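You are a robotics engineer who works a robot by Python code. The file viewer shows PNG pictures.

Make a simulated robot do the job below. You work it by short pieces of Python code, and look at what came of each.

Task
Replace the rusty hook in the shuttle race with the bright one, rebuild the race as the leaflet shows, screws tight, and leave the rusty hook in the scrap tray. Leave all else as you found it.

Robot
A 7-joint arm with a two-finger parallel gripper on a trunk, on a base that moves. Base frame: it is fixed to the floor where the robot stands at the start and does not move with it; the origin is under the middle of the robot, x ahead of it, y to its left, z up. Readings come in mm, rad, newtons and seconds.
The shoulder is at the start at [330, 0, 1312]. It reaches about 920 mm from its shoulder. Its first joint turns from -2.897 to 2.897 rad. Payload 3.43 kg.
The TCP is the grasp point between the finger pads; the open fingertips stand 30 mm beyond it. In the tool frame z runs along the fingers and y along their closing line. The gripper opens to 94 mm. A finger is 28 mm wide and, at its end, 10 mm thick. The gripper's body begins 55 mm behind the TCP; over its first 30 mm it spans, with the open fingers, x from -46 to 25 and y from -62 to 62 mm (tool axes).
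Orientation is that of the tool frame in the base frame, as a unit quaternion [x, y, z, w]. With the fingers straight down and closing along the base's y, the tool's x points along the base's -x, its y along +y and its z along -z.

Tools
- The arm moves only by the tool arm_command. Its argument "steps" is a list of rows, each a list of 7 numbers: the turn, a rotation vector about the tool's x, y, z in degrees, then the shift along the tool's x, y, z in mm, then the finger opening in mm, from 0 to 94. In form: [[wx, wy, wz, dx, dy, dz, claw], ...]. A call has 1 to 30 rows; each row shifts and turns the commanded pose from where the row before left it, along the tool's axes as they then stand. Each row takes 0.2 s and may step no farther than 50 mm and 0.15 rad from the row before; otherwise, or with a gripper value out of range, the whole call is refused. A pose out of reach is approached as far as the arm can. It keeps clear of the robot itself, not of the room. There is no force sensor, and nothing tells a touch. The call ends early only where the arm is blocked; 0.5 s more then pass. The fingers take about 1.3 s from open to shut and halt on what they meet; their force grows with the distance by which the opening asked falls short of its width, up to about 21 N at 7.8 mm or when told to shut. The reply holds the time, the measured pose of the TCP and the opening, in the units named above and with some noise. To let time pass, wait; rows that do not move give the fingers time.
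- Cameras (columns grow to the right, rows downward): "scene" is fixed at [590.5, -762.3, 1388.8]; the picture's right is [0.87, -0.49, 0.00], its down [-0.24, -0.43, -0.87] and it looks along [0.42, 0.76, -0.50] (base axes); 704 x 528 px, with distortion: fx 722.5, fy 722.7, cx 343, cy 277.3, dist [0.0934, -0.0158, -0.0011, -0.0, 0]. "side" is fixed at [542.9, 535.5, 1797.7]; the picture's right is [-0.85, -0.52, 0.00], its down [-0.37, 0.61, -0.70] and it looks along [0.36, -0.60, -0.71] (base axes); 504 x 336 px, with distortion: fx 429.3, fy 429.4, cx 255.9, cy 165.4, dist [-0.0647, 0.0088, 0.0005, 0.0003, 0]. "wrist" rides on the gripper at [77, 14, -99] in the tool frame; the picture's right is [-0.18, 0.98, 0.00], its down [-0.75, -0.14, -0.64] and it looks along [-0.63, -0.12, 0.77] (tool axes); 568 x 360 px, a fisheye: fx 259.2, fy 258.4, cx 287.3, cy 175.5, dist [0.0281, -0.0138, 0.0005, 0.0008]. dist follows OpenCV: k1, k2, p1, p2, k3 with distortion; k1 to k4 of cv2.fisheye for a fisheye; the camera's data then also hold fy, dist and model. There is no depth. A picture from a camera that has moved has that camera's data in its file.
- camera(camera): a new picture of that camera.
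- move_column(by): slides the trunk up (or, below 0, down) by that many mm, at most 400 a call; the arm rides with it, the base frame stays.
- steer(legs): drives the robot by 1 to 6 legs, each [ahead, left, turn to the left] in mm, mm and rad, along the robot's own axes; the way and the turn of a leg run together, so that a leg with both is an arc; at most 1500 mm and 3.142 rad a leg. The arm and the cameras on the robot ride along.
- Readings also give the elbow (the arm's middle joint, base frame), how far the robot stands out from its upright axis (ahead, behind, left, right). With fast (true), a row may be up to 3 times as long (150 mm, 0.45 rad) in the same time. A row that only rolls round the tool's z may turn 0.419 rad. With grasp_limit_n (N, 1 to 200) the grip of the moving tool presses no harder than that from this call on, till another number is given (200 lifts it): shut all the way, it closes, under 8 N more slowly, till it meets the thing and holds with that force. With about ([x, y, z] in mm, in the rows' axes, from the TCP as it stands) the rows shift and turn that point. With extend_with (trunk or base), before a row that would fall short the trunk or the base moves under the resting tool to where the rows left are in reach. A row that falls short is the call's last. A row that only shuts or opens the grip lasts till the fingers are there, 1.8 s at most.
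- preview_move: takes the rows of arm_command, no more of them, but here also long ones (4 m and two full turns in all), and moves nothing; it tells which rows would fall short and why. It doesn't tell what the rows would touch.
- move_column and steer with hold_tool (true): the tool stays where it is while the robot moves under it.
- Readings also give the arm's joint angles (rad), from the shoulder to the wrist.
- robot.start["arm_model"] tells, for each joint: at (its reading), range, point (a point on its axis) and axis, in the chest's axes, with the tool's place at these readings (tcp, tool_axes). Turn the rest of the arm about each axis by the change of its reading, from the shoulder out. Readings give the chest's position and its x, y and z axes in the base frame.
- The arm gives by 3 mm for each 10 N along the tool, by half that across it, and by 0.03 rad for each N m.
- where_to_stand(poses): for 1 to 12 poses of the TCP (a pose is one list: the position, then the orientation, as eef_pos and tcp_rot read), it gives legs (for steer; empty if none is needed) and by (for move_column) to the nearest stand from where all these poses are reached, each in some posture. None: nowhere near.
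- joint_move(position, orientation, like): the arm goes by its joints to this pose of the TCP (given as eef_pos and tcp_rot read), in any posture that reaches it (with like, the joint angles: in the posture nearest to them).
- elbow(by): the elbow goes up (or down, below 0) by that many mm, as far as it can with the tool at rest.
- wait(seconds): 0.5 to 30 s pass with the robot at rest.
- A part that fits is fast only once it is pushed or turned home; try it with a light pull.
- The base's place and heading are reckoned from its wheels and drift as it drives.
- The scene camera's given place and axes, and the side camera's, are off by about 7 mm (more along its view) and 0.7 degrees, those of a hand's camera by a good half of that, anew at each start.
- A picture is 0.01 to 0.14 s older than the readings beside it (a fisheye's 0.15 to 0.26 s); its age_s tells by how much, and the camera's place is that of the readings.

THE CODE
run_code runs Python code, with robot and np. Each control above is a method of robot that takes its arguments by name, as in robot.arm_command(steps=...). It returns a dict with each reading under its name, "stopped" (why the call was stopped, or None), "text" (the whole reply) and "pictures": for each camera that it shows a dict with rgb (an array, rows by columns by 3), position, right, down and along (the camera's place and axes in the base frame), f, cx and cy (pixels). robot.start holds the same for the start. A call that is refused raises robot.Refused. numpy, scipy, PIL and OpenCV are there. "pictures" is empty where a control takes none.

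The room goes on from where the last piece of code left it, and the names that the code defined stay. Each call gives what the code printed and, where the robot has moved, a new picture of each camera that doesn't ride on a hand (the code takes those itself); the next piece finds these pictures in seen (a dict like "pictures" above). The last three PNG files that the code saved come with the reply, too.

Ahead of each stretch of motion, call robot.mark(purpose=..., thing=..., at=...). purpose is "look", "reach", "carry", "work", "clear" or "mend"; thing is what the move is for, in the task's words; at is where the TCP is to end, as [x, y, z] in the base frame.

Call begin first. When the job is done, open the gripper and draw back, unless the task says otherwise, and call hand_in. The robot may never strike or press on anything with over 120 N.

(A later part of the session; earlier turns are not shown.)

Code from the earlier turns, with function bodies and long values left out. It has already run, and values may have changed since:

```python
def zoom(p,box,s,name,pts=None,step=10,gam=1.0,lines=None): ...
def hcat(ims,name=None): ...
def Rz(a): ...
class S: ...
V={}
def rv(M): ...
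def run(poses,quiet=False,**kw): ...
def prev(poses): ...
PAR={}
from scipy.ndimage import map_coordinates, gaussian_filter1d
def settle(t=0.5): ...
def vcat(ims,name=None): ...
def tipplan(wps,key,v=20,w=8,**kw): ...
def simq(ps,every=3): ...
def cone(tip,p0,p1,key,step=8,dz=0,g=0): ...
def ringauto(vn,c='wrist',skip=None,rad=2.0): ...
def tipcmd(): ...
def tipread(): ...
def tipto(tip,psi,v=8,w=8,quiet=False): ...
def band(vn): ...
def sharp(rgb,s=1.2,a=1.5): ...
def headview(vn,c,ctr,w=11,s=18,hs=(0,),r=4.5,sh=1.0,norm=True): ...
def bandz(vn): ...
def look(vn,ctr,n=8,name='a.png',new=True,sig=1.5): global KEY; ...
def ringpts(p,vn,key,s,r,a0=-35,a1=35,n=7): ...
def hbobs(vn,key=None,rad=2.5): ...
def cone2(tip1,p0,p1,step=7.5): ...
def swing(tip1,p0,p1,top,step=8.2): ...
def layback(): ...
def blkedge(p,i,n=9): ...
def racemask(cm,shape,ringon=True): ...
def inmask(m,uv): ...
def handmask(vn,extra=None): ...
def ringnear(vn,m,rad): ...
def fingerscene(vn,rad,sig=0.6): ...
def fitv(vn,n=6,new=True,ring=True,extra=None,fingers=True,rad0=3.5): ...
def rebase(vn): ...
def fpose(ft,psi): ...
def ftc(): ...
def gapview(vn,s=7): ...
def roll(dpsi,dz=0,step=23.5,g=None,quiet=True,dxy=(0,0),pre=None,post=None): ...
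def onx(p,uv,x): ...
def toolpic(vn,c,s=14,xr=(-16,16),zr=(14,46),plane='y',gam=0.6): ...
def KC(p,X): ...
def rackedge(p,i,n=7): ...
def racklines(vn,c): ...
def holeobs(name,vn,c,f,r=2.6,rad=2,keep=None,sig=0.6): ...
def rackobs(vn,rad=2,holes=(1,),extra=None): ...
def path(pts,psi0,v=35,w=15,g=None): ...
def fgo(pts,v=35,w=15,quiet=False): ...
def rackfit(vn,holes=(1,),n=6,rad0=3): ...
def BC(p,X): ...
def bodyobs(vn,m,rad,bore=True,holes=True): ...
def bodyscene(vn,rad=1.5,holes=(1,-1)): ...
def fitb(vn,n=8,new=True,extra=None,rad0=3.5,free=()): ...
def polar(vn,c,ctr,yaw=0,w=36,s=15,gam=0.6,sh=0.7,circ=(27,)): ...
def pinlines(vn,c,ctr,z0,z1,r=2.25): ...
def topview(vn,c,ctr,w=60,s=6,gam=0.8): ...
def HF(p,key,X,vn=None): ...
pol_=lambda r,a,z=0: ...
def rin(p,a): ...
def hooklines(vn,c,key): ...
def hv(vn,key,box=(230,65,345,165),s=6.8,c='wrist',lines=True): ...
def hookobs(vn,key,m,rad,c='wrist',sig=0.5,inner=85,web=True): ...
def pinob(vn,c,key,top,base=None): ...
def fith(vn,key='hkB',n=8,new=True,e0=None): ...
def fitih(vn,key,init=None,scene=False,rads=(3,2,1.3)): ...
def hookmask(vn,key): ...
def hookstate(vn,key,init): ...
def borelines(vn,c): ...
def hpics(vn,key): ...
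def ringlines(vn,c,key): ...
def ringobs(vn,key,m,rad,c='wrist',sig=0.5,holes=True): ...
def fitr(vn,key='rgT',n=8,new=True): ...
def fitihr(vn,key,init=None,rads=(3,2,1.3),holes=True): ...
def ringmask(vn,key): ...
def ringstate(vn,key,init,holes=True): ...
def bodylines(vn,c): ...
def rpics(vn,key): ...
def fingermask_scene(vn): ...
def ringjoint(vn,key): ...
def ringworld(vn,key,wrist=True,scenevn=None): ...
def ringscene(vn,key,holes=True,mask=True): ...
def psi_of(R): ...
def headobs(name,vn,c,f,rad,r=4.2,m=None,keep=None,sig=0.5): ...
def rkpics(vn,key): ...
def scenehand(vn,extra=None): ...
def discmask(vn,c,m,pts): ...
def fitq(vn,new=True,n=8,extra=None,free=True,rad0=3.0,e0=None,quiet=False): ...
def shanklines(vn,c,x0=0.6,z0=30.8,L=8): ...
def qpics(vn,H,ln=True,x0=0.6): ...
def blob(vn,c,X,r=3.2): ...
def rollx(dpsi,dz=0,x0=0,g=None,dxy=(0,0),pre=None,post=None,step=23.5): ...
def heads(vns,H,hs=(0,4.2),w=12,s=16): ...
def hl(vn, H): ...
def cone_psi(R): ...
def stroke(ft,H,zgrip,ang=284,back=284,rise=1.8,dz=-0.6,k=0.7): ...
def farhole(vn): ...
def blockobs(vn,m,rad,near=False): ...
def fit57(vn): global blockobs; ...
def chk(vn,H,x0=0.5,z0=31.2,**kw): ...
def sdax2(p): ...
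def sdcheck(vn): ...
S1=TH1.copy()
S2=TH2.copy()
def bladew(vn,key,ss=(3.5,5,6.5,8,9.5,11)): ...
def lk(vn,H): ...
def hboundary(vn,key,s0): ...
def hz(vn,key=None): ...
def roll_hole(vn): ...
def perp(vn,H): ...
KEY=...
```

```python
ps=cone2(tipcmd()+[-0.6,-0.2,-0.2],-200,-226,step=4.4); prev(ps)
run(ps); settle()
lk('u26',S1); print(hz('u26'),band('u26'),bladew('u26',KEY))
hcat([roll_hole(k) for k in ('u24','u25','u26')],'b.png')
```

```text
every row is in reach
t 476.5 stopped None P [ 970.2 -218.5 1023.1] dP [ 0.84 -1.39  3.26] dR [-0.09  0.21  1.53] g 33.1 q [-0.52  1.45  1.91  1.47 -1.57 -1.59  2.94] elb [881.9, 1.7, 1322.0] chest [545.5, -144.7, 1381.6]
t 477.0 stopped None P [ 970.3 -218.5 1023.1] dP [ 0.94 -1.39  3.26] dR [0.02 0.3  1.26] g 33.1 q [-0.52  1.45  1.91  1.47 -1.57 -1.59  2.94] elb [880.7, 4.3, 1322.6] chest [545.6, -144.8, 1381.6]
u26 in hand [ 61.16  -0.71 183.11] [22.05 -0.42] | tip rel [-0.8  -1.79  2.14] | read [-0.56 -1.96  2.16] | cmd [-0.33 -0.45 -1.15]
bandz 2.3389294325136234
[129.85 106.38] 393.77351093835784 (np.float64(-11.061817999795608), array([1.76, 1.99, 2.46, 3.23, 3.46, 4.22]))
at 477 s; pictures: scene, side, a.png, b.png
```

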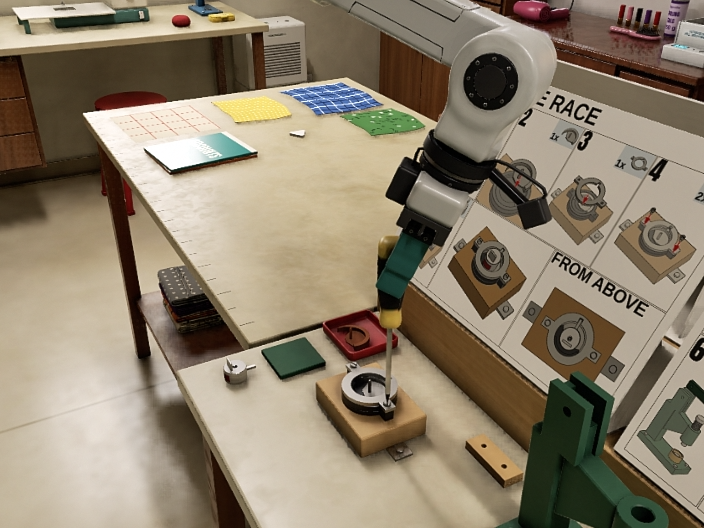

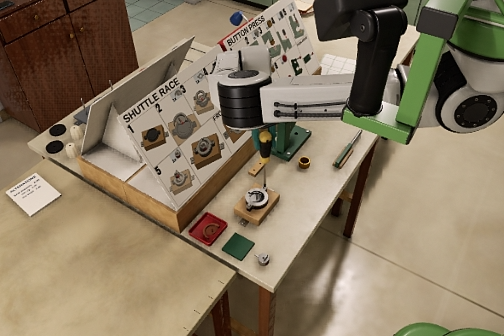

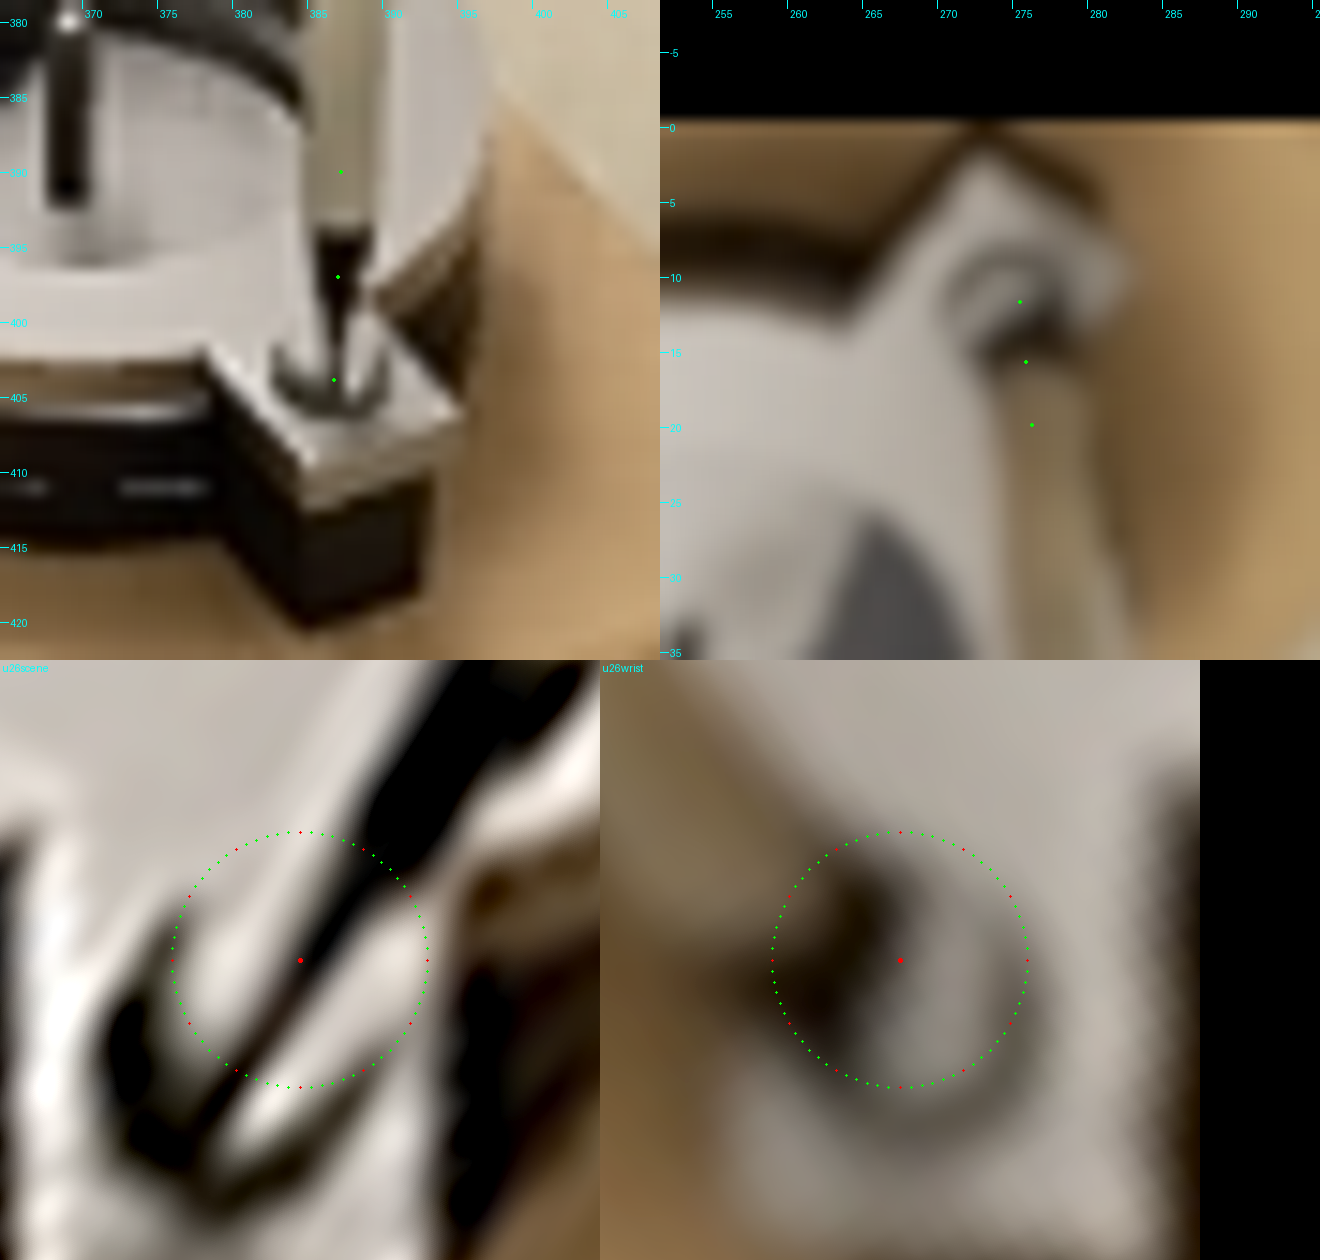

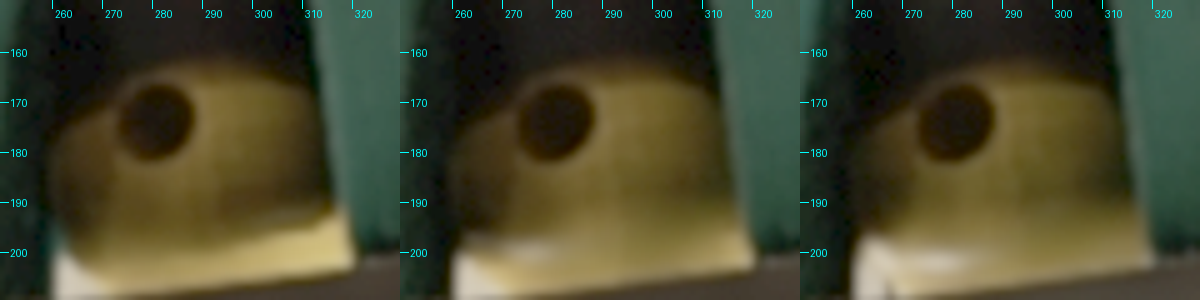

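```python
for k in ('d2','d3','d4','d5','d6','d7','d8','d9','d10','u11','u12','u13','u14','u21','u22','u23','u24','u25','u26'):
    d=rv(V[k]['R']@V[k]['Rc'].T); print(k,np.degrees(d),'tool',np.degrees(V[k]['Rc'].T@d),V[k]['g'])
box=(335,355,405,425)
vcat([hcat([zoom(V[k]['scene'],box,10,None,gam=0.7) for k in ('d1','u26')]),hcat([zoom(V[k]['scene'],(374,392,400,422),14,None,gam=0.7) for k in ('d1','u3','u19','u26')])],'a.png')
```

```text
d2 [ 0.1  -0.02  0.  ] tool [ 0.1   0.02 -0.04] 32.6
d3 [0.15 0.45 0.22] tool [ 0.05 -0.45 -0.27] 32.6
d4 [-0.15  0.39  0.  ] tool [ 0.01 -0.42 -0.02] 33.1
d5 [-0.22  0.03 -0.12] tool [ 0.1  -0.21  0.08] 32.7
d6 [-0.04 -0.09 -0.07] tool [ 0.08 -0.07  0.04] 32.6
d7 [-0.26 -0.11 -0.15] tool [0.05 0.28 0.15] 32.6
d8 [ 0.18 -0.15  0.22] tool [ 0.1   0.15 -0.27] 32.6
d9 [-0.05  0.3  -0.11] tool [ 0.13 -0.28  0.07] 32.6
d10 [-0.17 -0.03 -0.15] tool [ 0.21 -0.03  0.08] 32.9
u11 [-0.3   0.08  0.34] tool [-0.06 -0.3  -0.34] 33.1
u12 [0.07 0.14 0.12] tool [ 0.06 -0.11 -0.15] 33.1
u13 [0.23 0.04 0.11] tool [ 0.16 -0.1  -0.18] 33.1
u14 [ 0.25 -0.14  0.25] tool [ 0.16 -0.08 -0.33] 33.1
u21 [-0.16 -0.18  0.25] tool [-0.1  -0.24 -0.23] 33.1
u22 [-0.39 -0.21  0.12] tool [-0.24 -0.39 -0.04] 33.1
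u23 [-0.65 -0.09  0.5 ] tool [-0.67 -0.39 -0.28] 33.1
u24 [-0.64  0.    0.82] tool [-0.9   0.   -0.53] 33.1
u25 [-0.29  0.29  0.84] tool [-0.65 -0.17 -0.64] 33.1
u26 [0.02 0.3  1.26] tool [-0.65 -0.21 -1.1 ] 33.1
at 477 s; pictures: a.png
```

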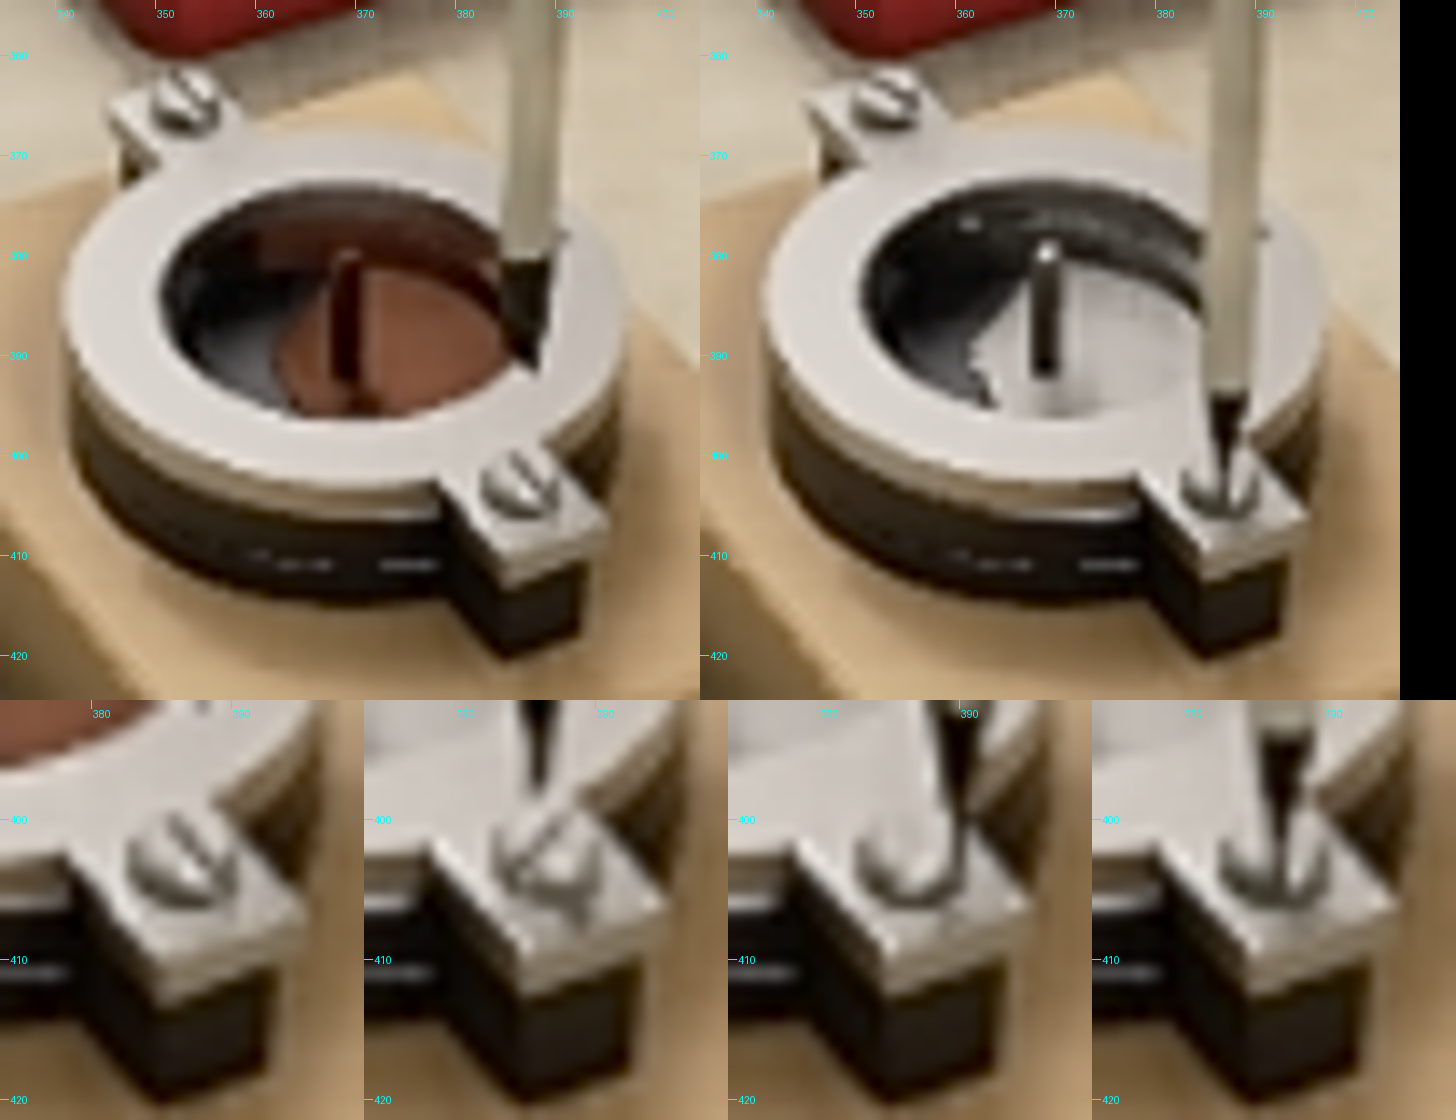

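```python
from scipy.optimize import least_squares
from scipy.ndimage import gaussian_filter
def reg(a,b,box,cam_='scene',mask=None):
    A=gaussian_filter(V[a][cam_]['rgb'].astype(float).mean(2),0.6); B=gaussian_filter(V[b][cam_]['rgb'].astype(float).mean(2),0.6)
    u,v=np.meshgrid(np.arange(box[0],box[2]),np.arange(box[1],box[3])); u=u.ravel();v=v.ravel()
    if mask is not None: k=mask(u,v); u=u[k]; v=v[k]
    f=lambda x:map_coordinates(B,[v+x[1],u+x[0]],order=3)-(x[2]*A[v,u]+x[3])
    return least_squares(f,[0,0,1,0],loss='soft_l1',f_scale=3).x[:2]
boxes={'left rim':(339,376,349,394),'front top edge':(358,400,376,405),'front bottom edge':(356,405,372,409),'inner front':(355,390,361,398),'near lug':(377,400,384,411),'near lug end':(384,408,397,414),'far lug':(343,362,349,370),'right rim':(393,376,400,392),'body base':(350,412,376,418),'body lug base':(380,415,395,423),'inner back':(358,370,378,375),'head':(381,403,385,408)}
for nme,b in boxes.items(): print(f'{nme:18s}',*[reg('d1',k,b) for k in ('d2','u3','u19','u23','u26')])
```

```text
left rim           [0.   0.03] [ 0.06 -0.44] [ 0.06 -0.43] [ 0.07 -0.44] [ 0.09 -0.47]
front top edge     [-0.02 -0.  ] [ 0.09 -0.46] [ 0.15 -0.46] [-0.25 -0.49] [-0.27 -0.5 ]
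front bottom edge  [0.01 0.  ] [2.27 0.22] [1.85 0.17] [1.53 0.19] [2.1  0.24]
inner front        [0.05 0.02] [ 0.32 -0.28] [ 0.29 -0.29] [ 0.36 -0.23] [ 0.32 -0.35]
near lug           [-0.02 -0.01] [-0.01 -0.25] [-0.05 -0.22] [-0.03 -0.25] [-0.04 -0.28]
near lug end       [-0.    0.01] [ 0.   -0.52] [-0.05 -0.53] [-0.12 -0.5 ] [-0.08 -0.44]
far lug            [0.02 0.01] [ 0.11 -0.56] [ 0.1  -0.58] [ 0.07 -0.58] [ 0.18 -0.53]
right rim          [-0.    0.01] [-0.07 -0.13] [ 1.09 -1.36] [-0.16  0.04] [-0.1  -0.07]
body base          [ 0.02 -0.01] [0.16 0.02] [0.26 0.04] [0.21 0.03] [0.19 0.03]
body lug base      [0. 0.] [ 0.02 -0.03] [ 0.04 -0.04] [ 0.01 -0.04] [ 0.01 -0.04]
inner back         [-0.  0.] [-0.16 -0.44] [-0.16 -0.44] [-0.11 -0.44] [-0.13 -0.43]
head               [-0.02 -0.02] [ 0.13 -0.36] [0.21 0.08] [0.23 0.06] [0.14 0.05]
at 477 s; pictures: none, as the robot has not moved
```

```python
hcat([polar('n22','wrist',S2+[0,0,4.4],w=8,s=30,circ=(4.25,),gam=0.8),polar('n21','wrist',S2+[0,0,4.4],w=8,s=30,circ=(4.25,),gam=0.8),polar('u26','scene',S2+[0,0,4.4],w=8,s=30,circ=(4.25,),gam=1),polar('d1','scene',S2+[0,0,4.2],w=8,s=30,circ=(4.25,),gam=1)],'a.png')
ps=swing(S2+[0.3,0,8.0],-226,6,S1[2]+16); prev(ps); simq(ps,5)
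```

```text
every row is in reach
0 [ 969. -217. 1023.] [-0.52  1.45  1.92  1.49 -1.56 -1.59  2.95] 0.0 [ 882.    6. 1325.] [1106. -215. 1205.]
5 [ 973. -209. 1037.] [-0.61  1.42  1.86  1.45 -1.68 -1.58  2.54] 0.0 [ 866.   34. 1315.] [1118. -159. 1205.]
10 [ 972. -186. 1037.] [-0.8   1.37  1.83  1.51 -1.74 -1.45  2.  ] 0.0 [ 824.   88. 1297.] [1098.  -77. 1192.]
15 [ 967. -158. 1037.] [-1.02  1.34  1.83  1.66 -1.7  -1.24  1.39] 0.0 [ 765.  141. 1287.] [1050.  -11. 1190.]
20 [ 959. -136. 1037.] [-1.18  1.35  1.86  1.85 -1.5  -1.04  0.64] 0.0 [ 715.  174. 1290.] [ 998.   13. 1205.]
25 [ 953. -126. 1037.] [-1.23  1.33  1.83  2.04 -1.12 -1.09 -0.3 ] 0.0 [ 699.  181. 1284.] [ 965.  -20. 1239.]
30 [ 952. -131. 1032.] [-1.15  1.19  1.74  2.13 -0.81 -1.47 -1.11] 0.0 [ 719.  152. 1239.] [ 954.  -88. 1256.]
31 [ 952. -131. 1029.] [-1.15  1.19  1.75  2.13 -0.81 -1.46 -1.11] 0.0 [ 719.  152. 1237.] [ 953.  -88. 1253.]
at 477 s; pictures: scene, side, a.png
```

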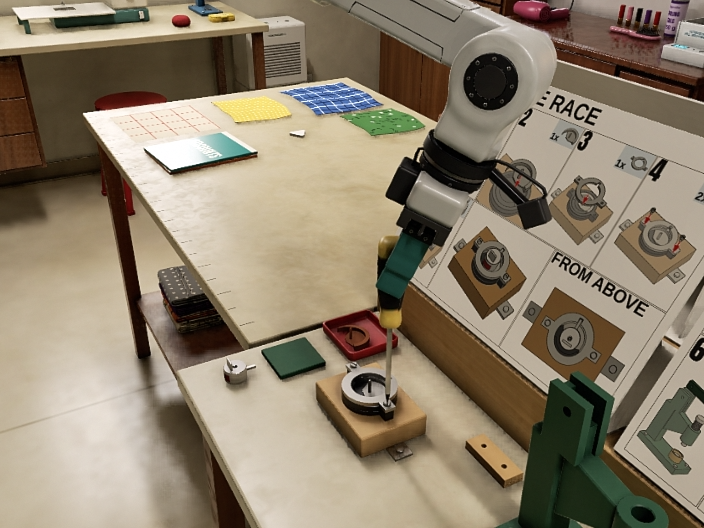

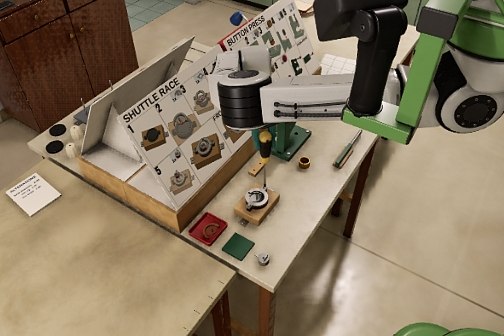

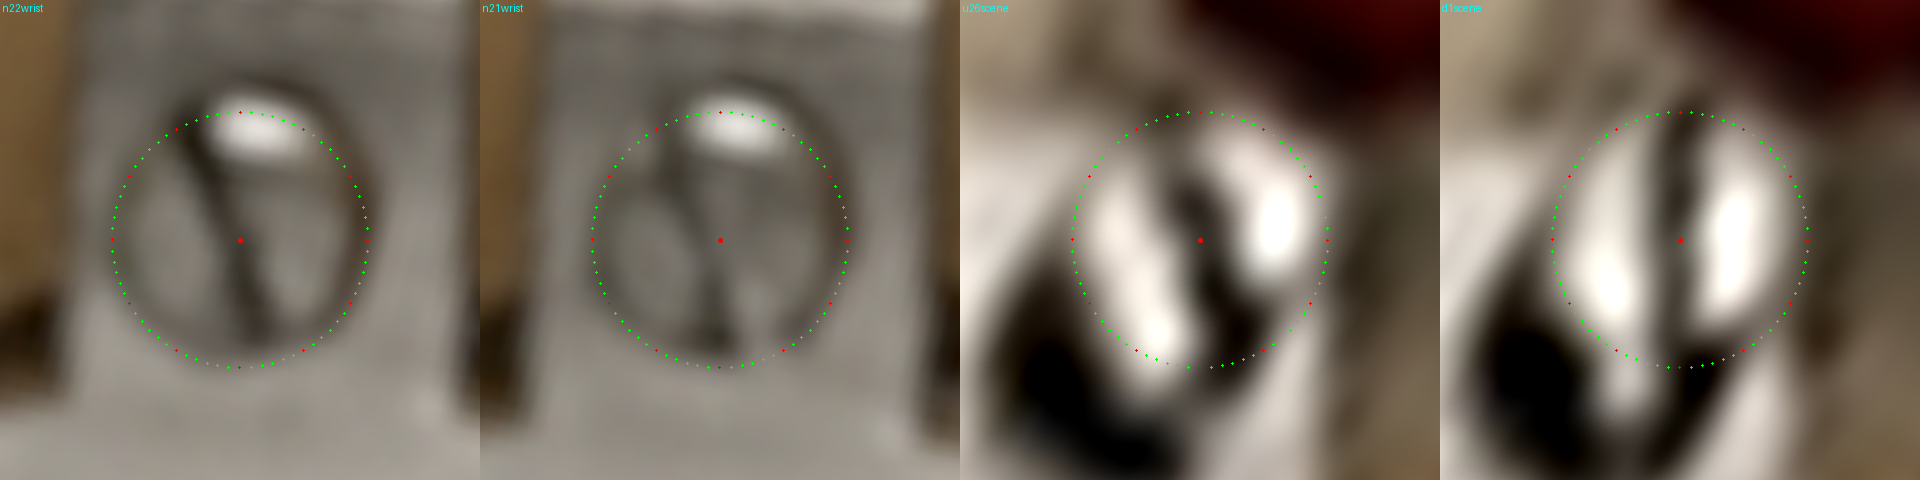

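```python
PAR[KEY][:]=[60.6,-1.0,183.1,np.radians(21.8),np.radians(-0.55)]
ps0=tipplan([(tipcmd()+[-0.3,-0.6,3.0],Rz(1.6)@S.Rc,0,3)],KEY,ease=False)
P_,R_=S.Pc,S.Rc; S.Pc,S.Rc=ps0[-1][0],ps0[-1][1]; ps=swing(S2+[0.3,0,8.0],-224.4,7,S1[2]+16); S.Pc,S.Rc=P_,R_
robot.mark(purpose="carry",thing="screwdriver to the far screw",at=[float(a) for a in ps[-1][0]])
run(ps0+ps); settle()
lk('v1',S2); print(hz('v1'),band('v1'))
hcat([polar(k,'scene',S1+[0,0,4.2],w=8,s=30,circ=(4.25,),gam=1) for k in ('v1','u19','d1')],'b.png')
```

```text
t 484.4 stopped None P [ 954.5 -132.6 1028.6] dP [ 2.16 -1.48 -0.18] dR [-0.17  0.26  0.56] g 33.1 q [-1.15  1.17  1.73  2.12 -0.81 -1.49 -1.13] elb [719.6, 149.5, 1230.5] chest [544.7, -145.0, 1382.1]
t 484.9 stopped None P [ 954.4 -132.8 1028.5] dP [ 2.06 -1.68 -0.28] dR [-0.26  0.14  0.43] g 33.1 q [-1.15  1.17  1.73  2.12 -0.81 -1.49 -1.13] elb [719.6, 149.5, 1230.5] chest [544.8, -145.1, 1382.1]
v1 in hand [ 61.82  -0.79 182.7 ] [22.21 -0.54] | tip rel [-2.04 -2.1   8.05] | read [ 0.57 -2.42  7.62] | cmd [-1.    0.05  7.92]
bandz 8.695382602985433
[135.27 112.19] 352.3876545544841
at 485 s; pictures: scene, side, a.png, b.png
```

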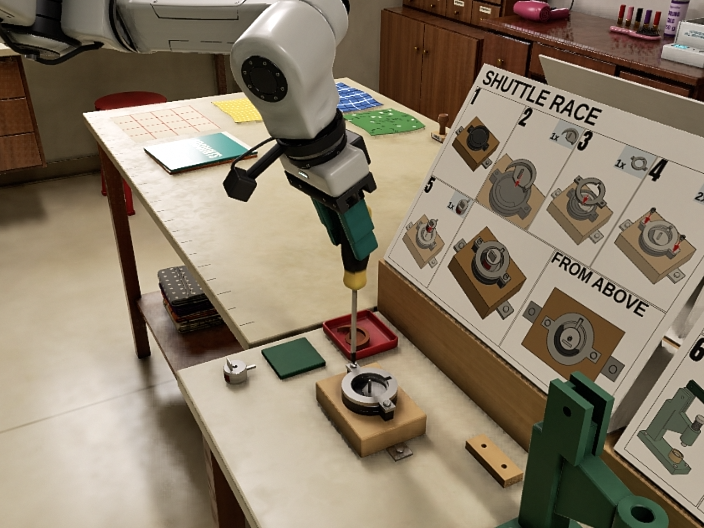

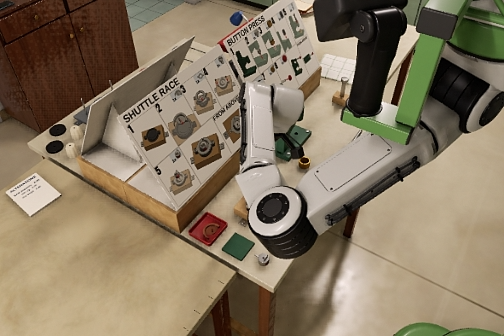

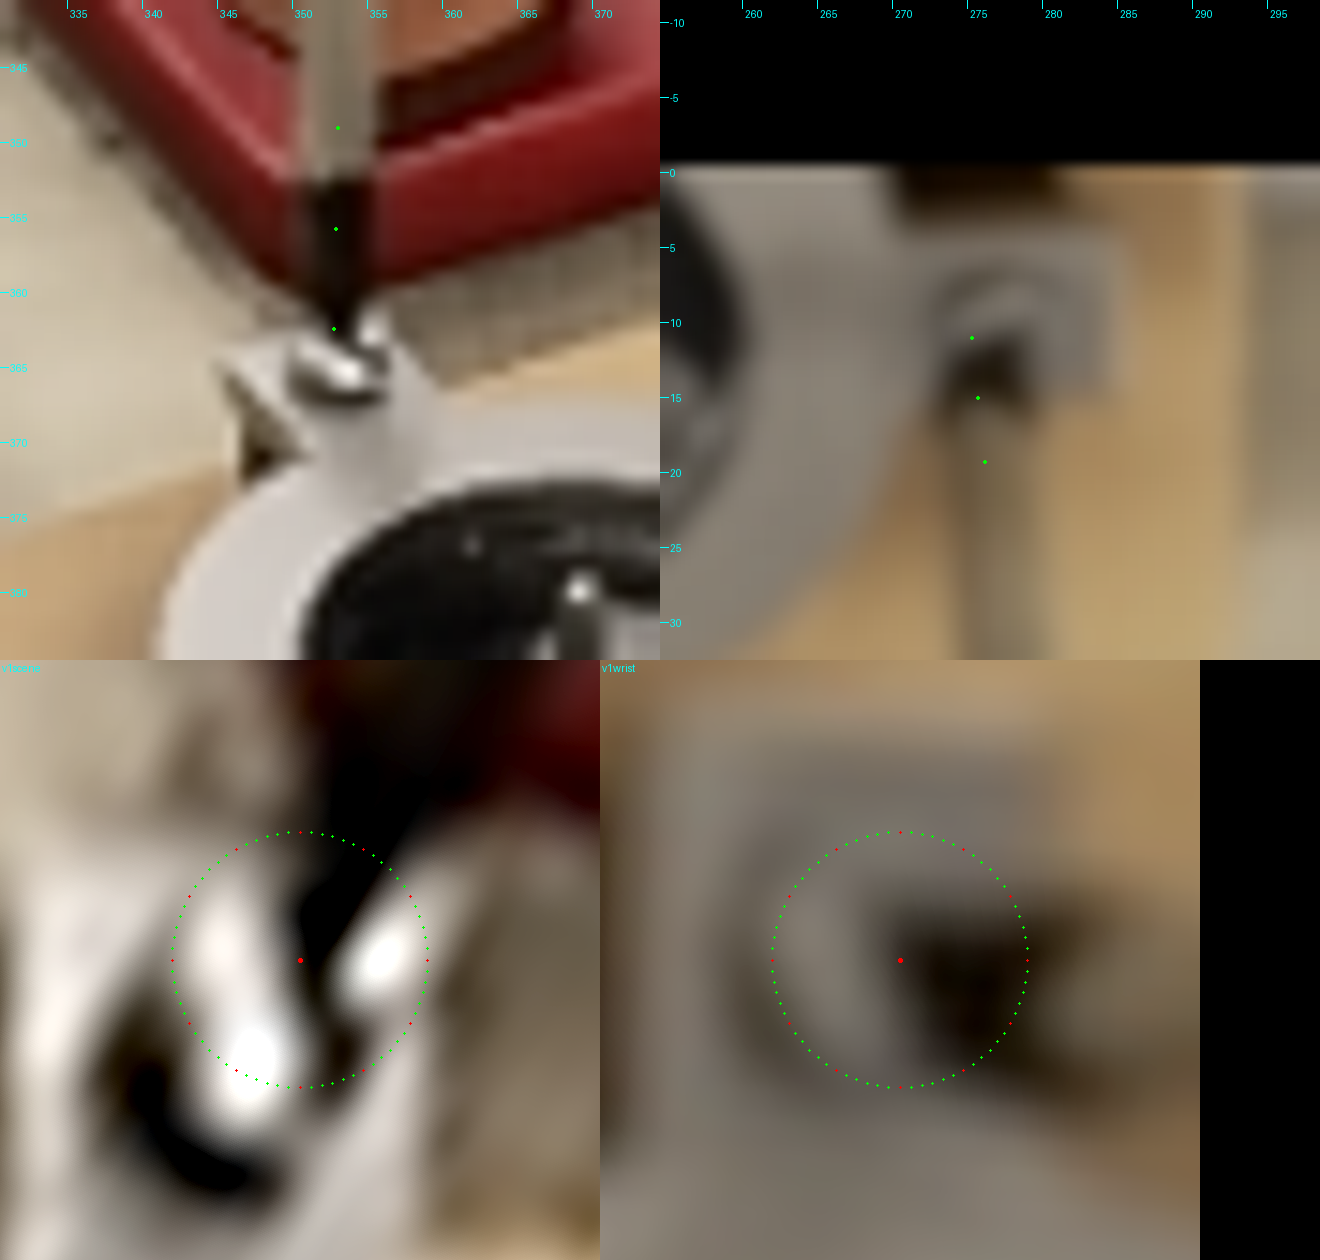

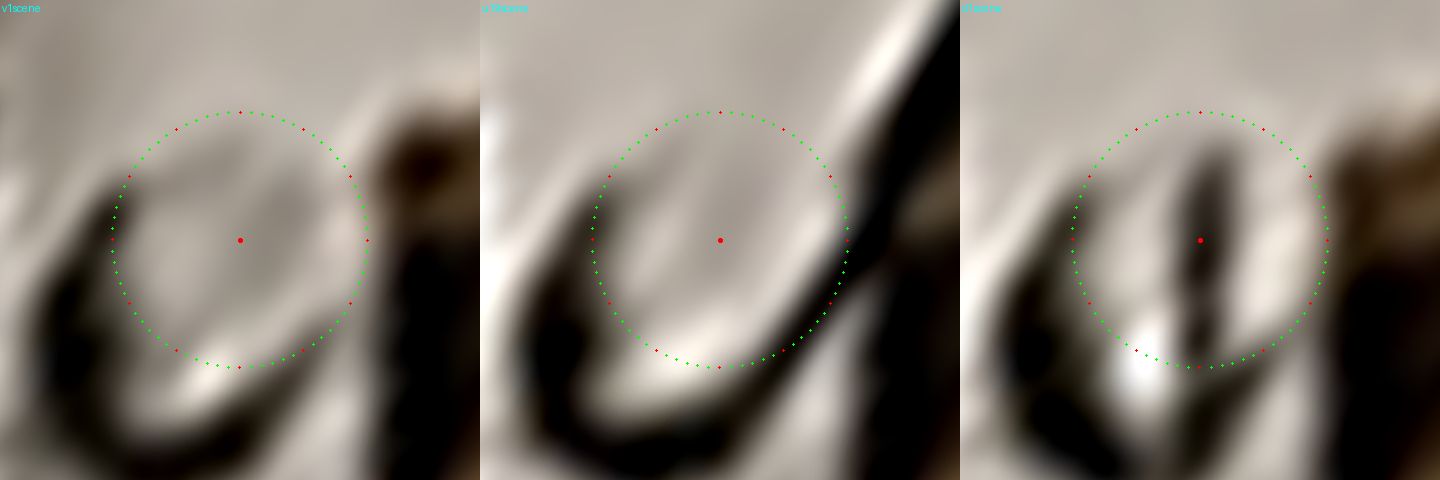

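```python
def tipby(*ds,v=2):
    t0=tipcmd(); run(tipplan([(t0+np.array(d,float),None,0) for d in ds],KEY,v=v)); settle()
robot.mark(purpose="work",thing="far screw",at=[float(a) for a in S.Pc+[2,1.8,-8]])
tipby([2.0,1.8,-2.8])
lk('v2',S2); print(hz('v2'),band('v2'))
```

```text
t 486.2 stopped None P [ 953.7 -131.4 1026.5] dP [-0.64 -2.08  0.52] dR [-0.26  0.14  0.43] g 33.1 q [-1.14  1.18  1.74  2.11 -0.81 -1.47 -1.13] elb [721.3, 148.3, 1233.2] chest [544.8, -145.1, 1382.1]
t 486.7 stopped None P [ 953.8 -131.3 1026.1] dP [-0.54 -1.98  0.12] dR [-0.26  0.14  0.43] g 33.1 q [-1.14  1.18  1.74  2.11 -0.81 -1.47 -1.13] elb [721.3, 148.3, 1233.2] chest [544.8, -145.1, 1382.1]
v2 in hand [ 62.03  -0.79 182.78] [22.39 -0.52] | tip rel [-0.14 -0.46  4.92] | read [-0.19 -0.95  5.06] | cmd [0.84 1.83 4.97]
bandz 5.42227835651579
[132.19 109.16] 353.42531780828074
at 487 s; pictures: scene, side, a.png
```

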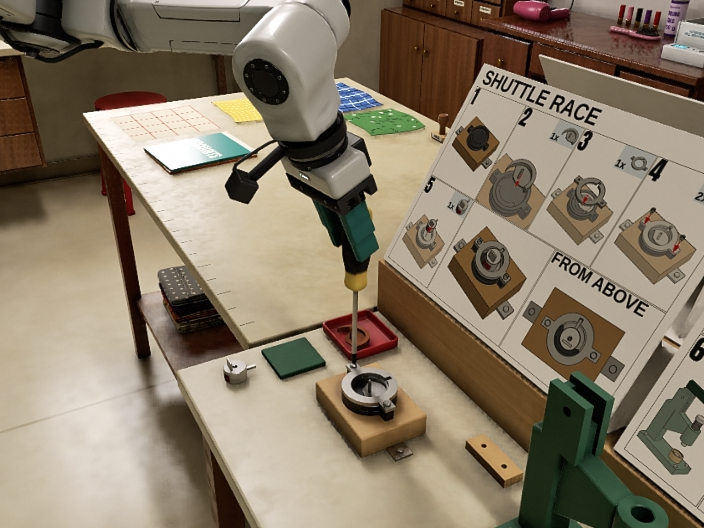

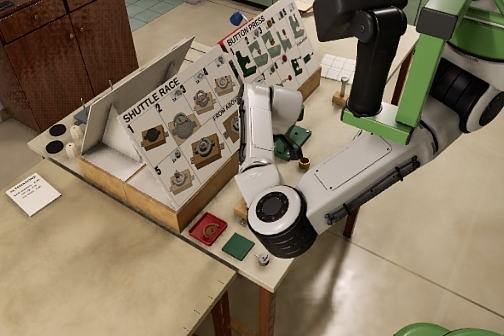

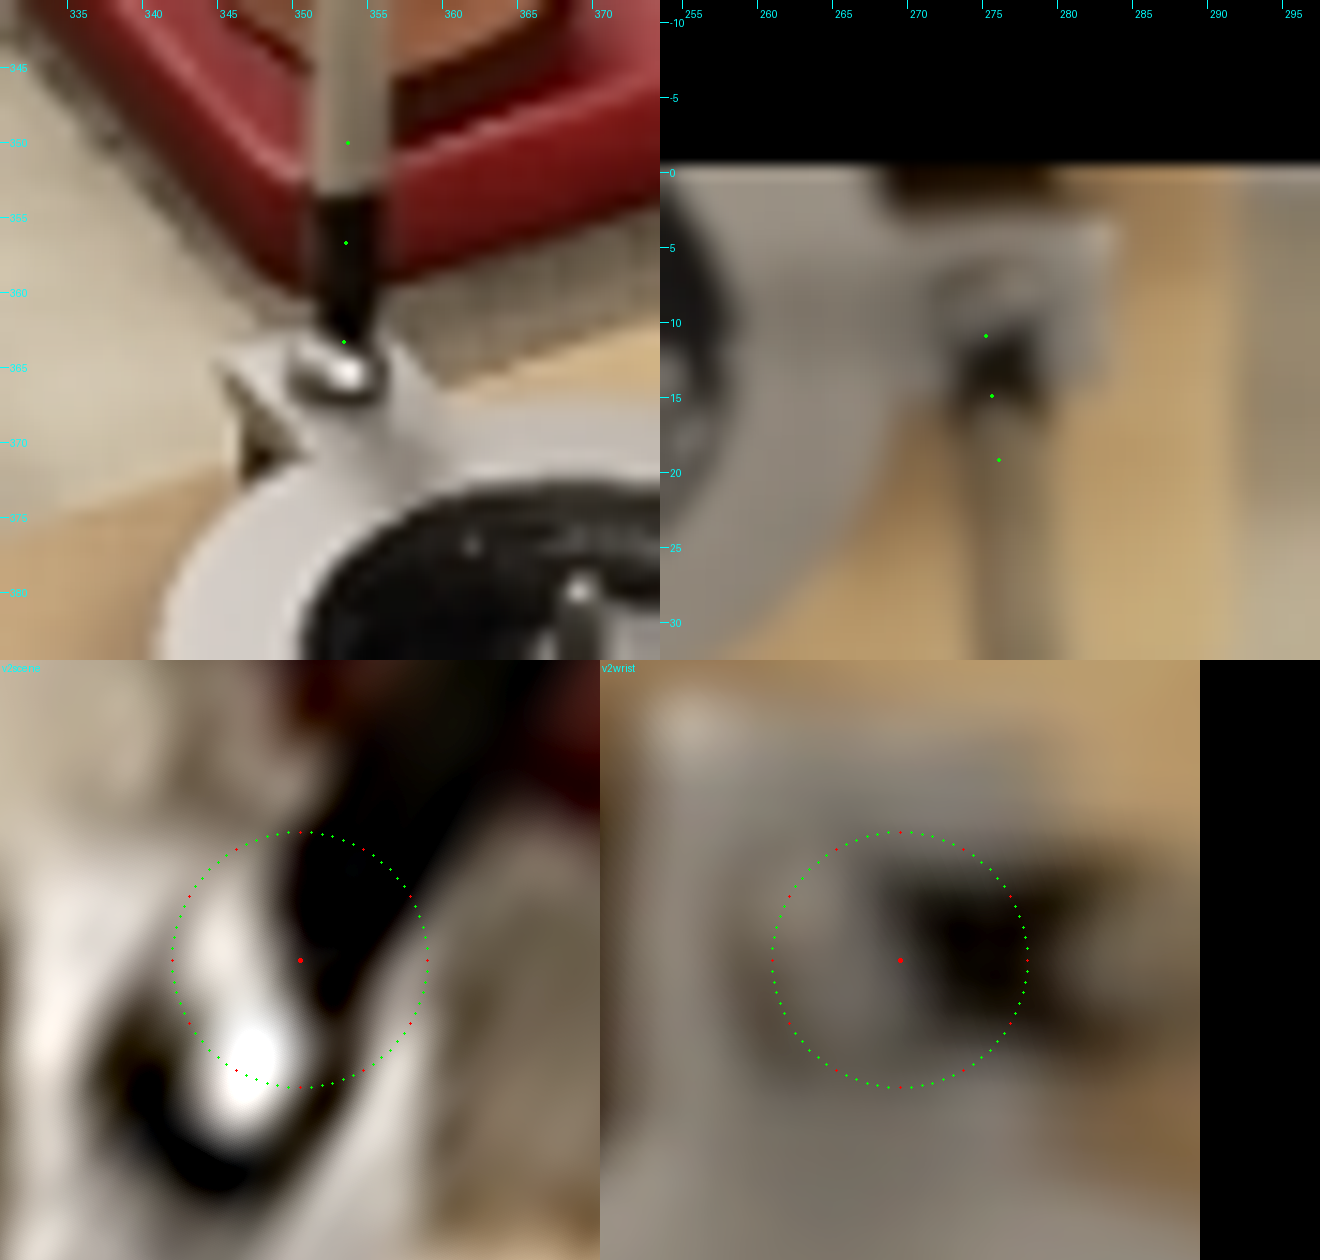

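```python
t0=tipcmd(); run(tipplan([(t0+[0.5,0.1,-1.2],None,0,0.8),(t0+[0.6,0.1,-4.0],None,0,2)],KEY)); settle()
lk('v3',S2); print(hz('v3'),band('v3'))
```

```text
t 487.8 stopped None P [ 954.8 -130.  1024.8] dP [-0.14 -0.78  2.82] dR [-0.35  0.25  0.3 ] g 33.1 q [-1.15  1.18  1.74  2.1  -0.81 -1.47 -1.12] elb [720.5, 152.9, 1232.3] chest [544.4, -145.1, 1382.3]
t 488.4 stopped None P [ 954.9 -130.  1024.8] dP [-0.04 -0.78  2.82] dR [-0.35  0.25  0.3 ] g 33.1 q [-1.15  1.18  1.74  2.1  -0.81 -1.47 -1.12] elb [720.5, 152.9, 1232.3] chest [544.5, -145.1, 1382.2]
v3 in hand [ 62.37  -0.76 182.67] [22.53 -0.52] | tip rel [ 0.01 -0.37  4.15] | read [ 0.2  -0.01  3.72] | cmd [1.08 1.92 0.95]
bandz 5.100167756850283
[131.75 108.54] 353.5242424934111
at 488 s; pictures: scene, side, a.png
```

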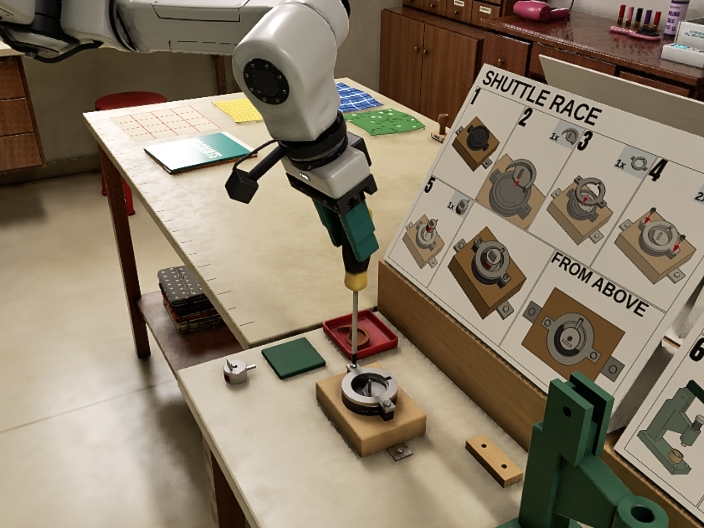

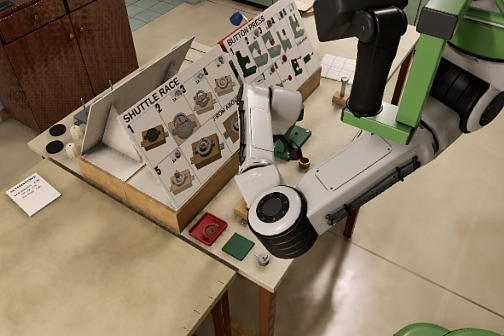

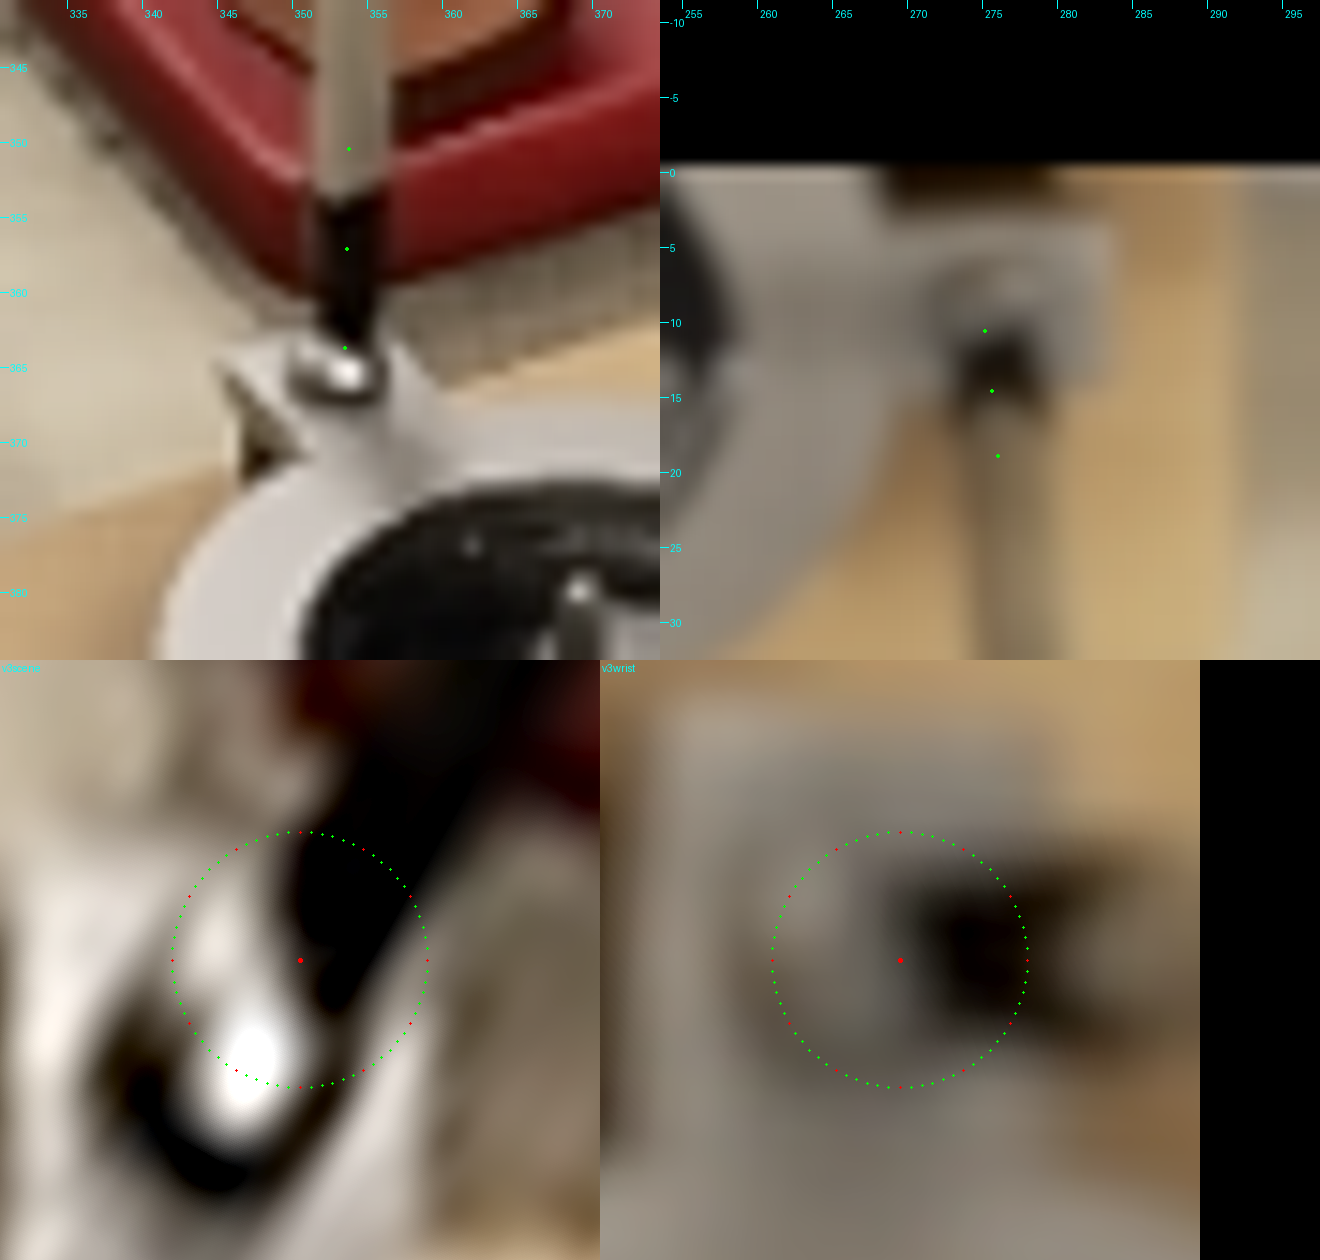

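```python
run(cone2(tipcmd()+[0.2,-0.9,0],7,-42,step=5.5)); settle()
lk('v4',S2); print(hz('v4'),band('v4'),perp('v4',S2))
```

```text
t 490.7 stopped None P [ 955.9 -121.6 1024.6] dP [ 0.93 -1.32  2.77] dR [-0.22  0.36  0.36] g 33.1 q [-1.23  1.37  1.89  1.98 -1.2  -0.98 -0.12] elb [703.5, 181.1, 1293.4] chest [544.5, -145.1, 1381.7]
t 491.2 stopped None P [ 955.8 -121.5 1024.6] dP [ 0.83 -1.22  2.77] dR [-0.37  0.3   0.34] g 33.1 q [-1.23  1.37  1.89  1.98 -1.2  -0.98 -0.12] elb [703.5, 181.1, 1293.4] chest [544.3, -145.1, 1381.9]
v4 in hand [ 62.55  -0.79 182.5 ] [22.48 -0.69] | tip rel [-0.23 -1.13  3.82] | read [ 0.96 -1.26  3.8 ] | cmd [1.09 1.16 1.03]
bandz 5.521373905732844
[131.73 108.15] 353.64049385771347 [0.85 0.59 0.6 ]
at 491 s; pictures: scene, side, a.png
```

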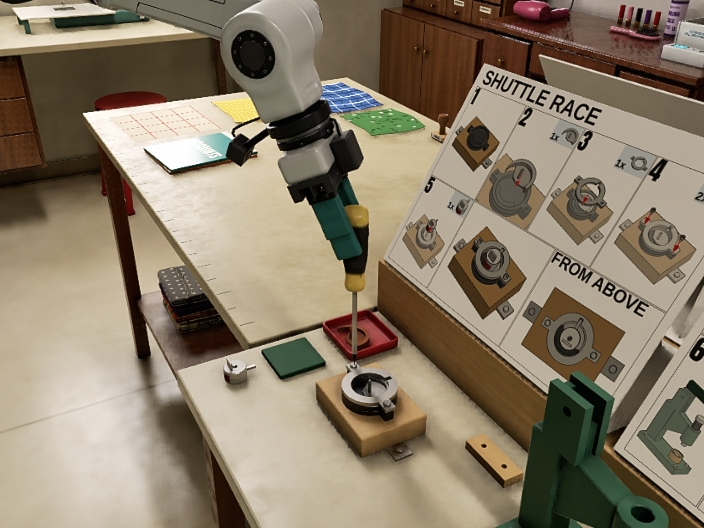

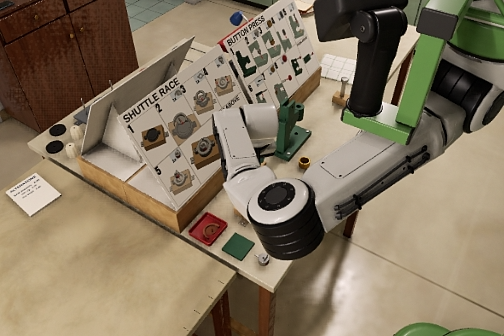

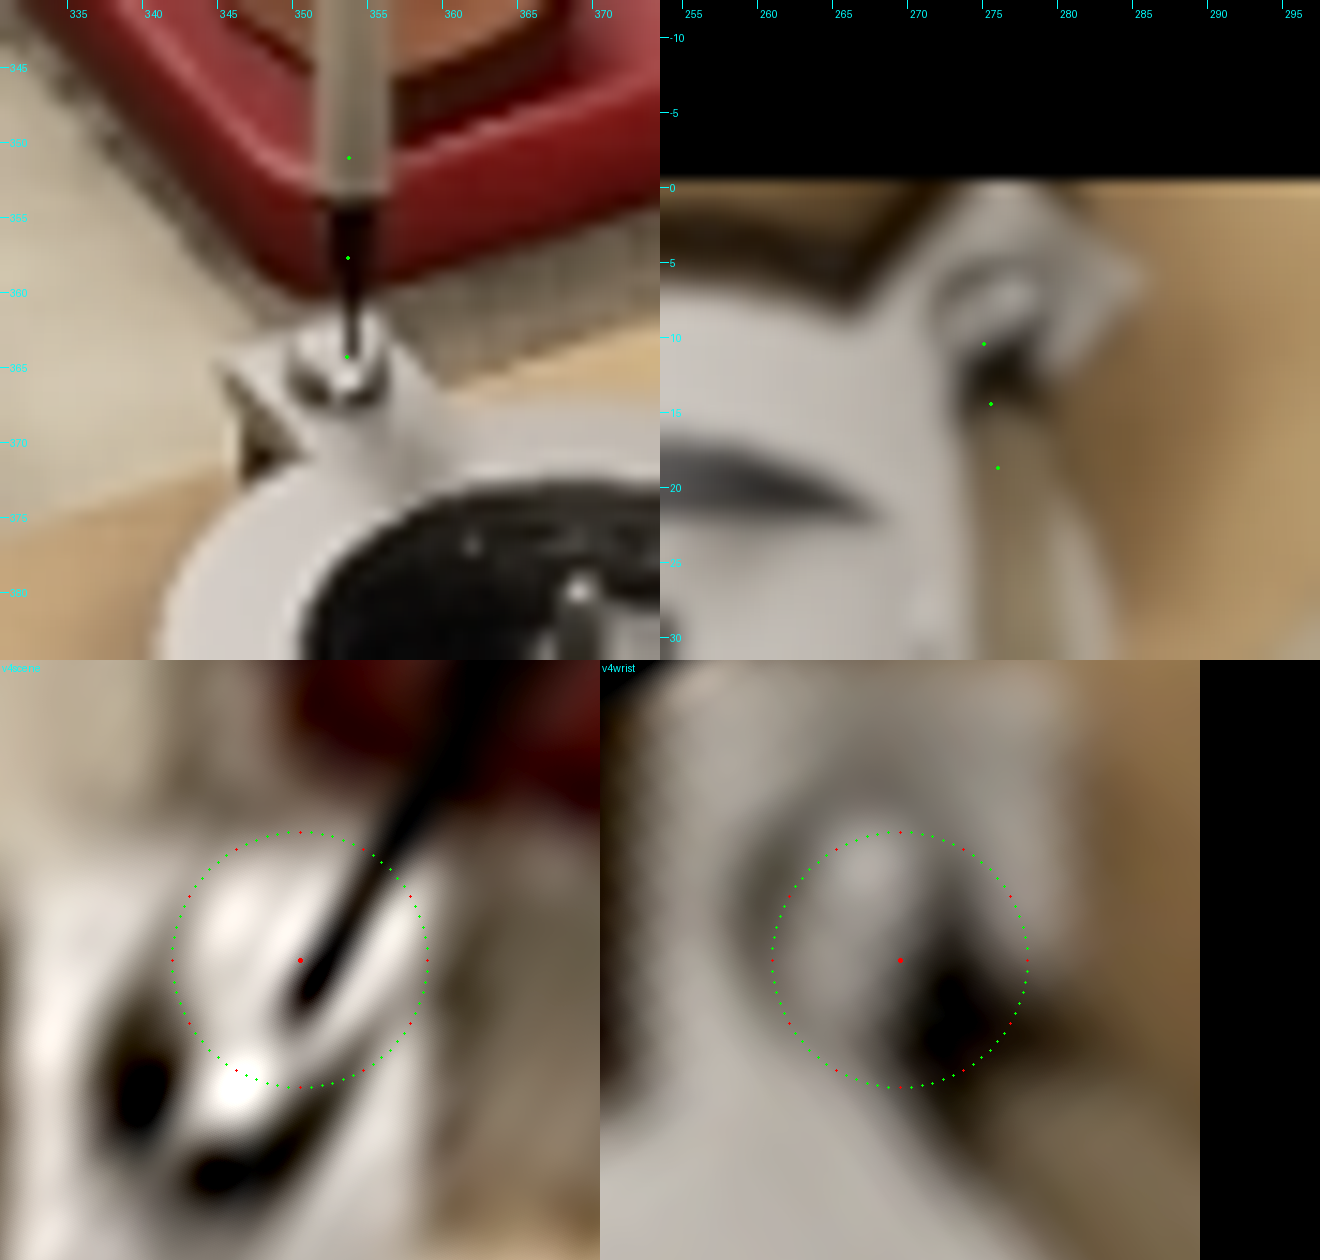

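```python
robot.mark(purpose="mend",thing="far screw",at=[float(a) for a in S.Pc+[-0.5,0.6,5]])
tipby([-0.1,0.1,4.9],[-0.5,0.7,5.0],v=3)
lk('v5',S2); print(hz('v5'),band('v5'),perp('v5',S2))
```

```text
t 492.2 stopped None P [ 954.6 -120.5 1025.5] dP [ 0.13 -0.92 -1.33] dR [-0.03  0.31  0.54] g 33.1 q [-1.23  1.37  1.89  1.99 -1.2  -0.99 -0.12] elb [700.2, 181.8, 1292.3] chest [544.8, -145.1, 1381.6]
t 492.7 stopped None P [ 954.6 -120.6 1025.7] dP [ 0.13 -1.02 -1.13] dR [0.2  0.2  0.44] g 33.1 q [-1.23  1.37  1.89  1.99 -1.2  -0.99 -0.12] elb [699.2, 186.8, 1298.0] chest [544.8, -145.1, 1381.7]
v5 in hand [ 62.38  -0.75 182.52] [22.41 -0.65] | tip rel [-0.56  1.2   4.62] | read [0.24 1.47 4.89] | cmd [0.74 1.77 6.08]
bandz 5.865040195322877
[132.47 108.94] 352.5804368006613 [-0.94 -1.06 -1.07]
at 493 s; pictures: scene, side, a.png
```

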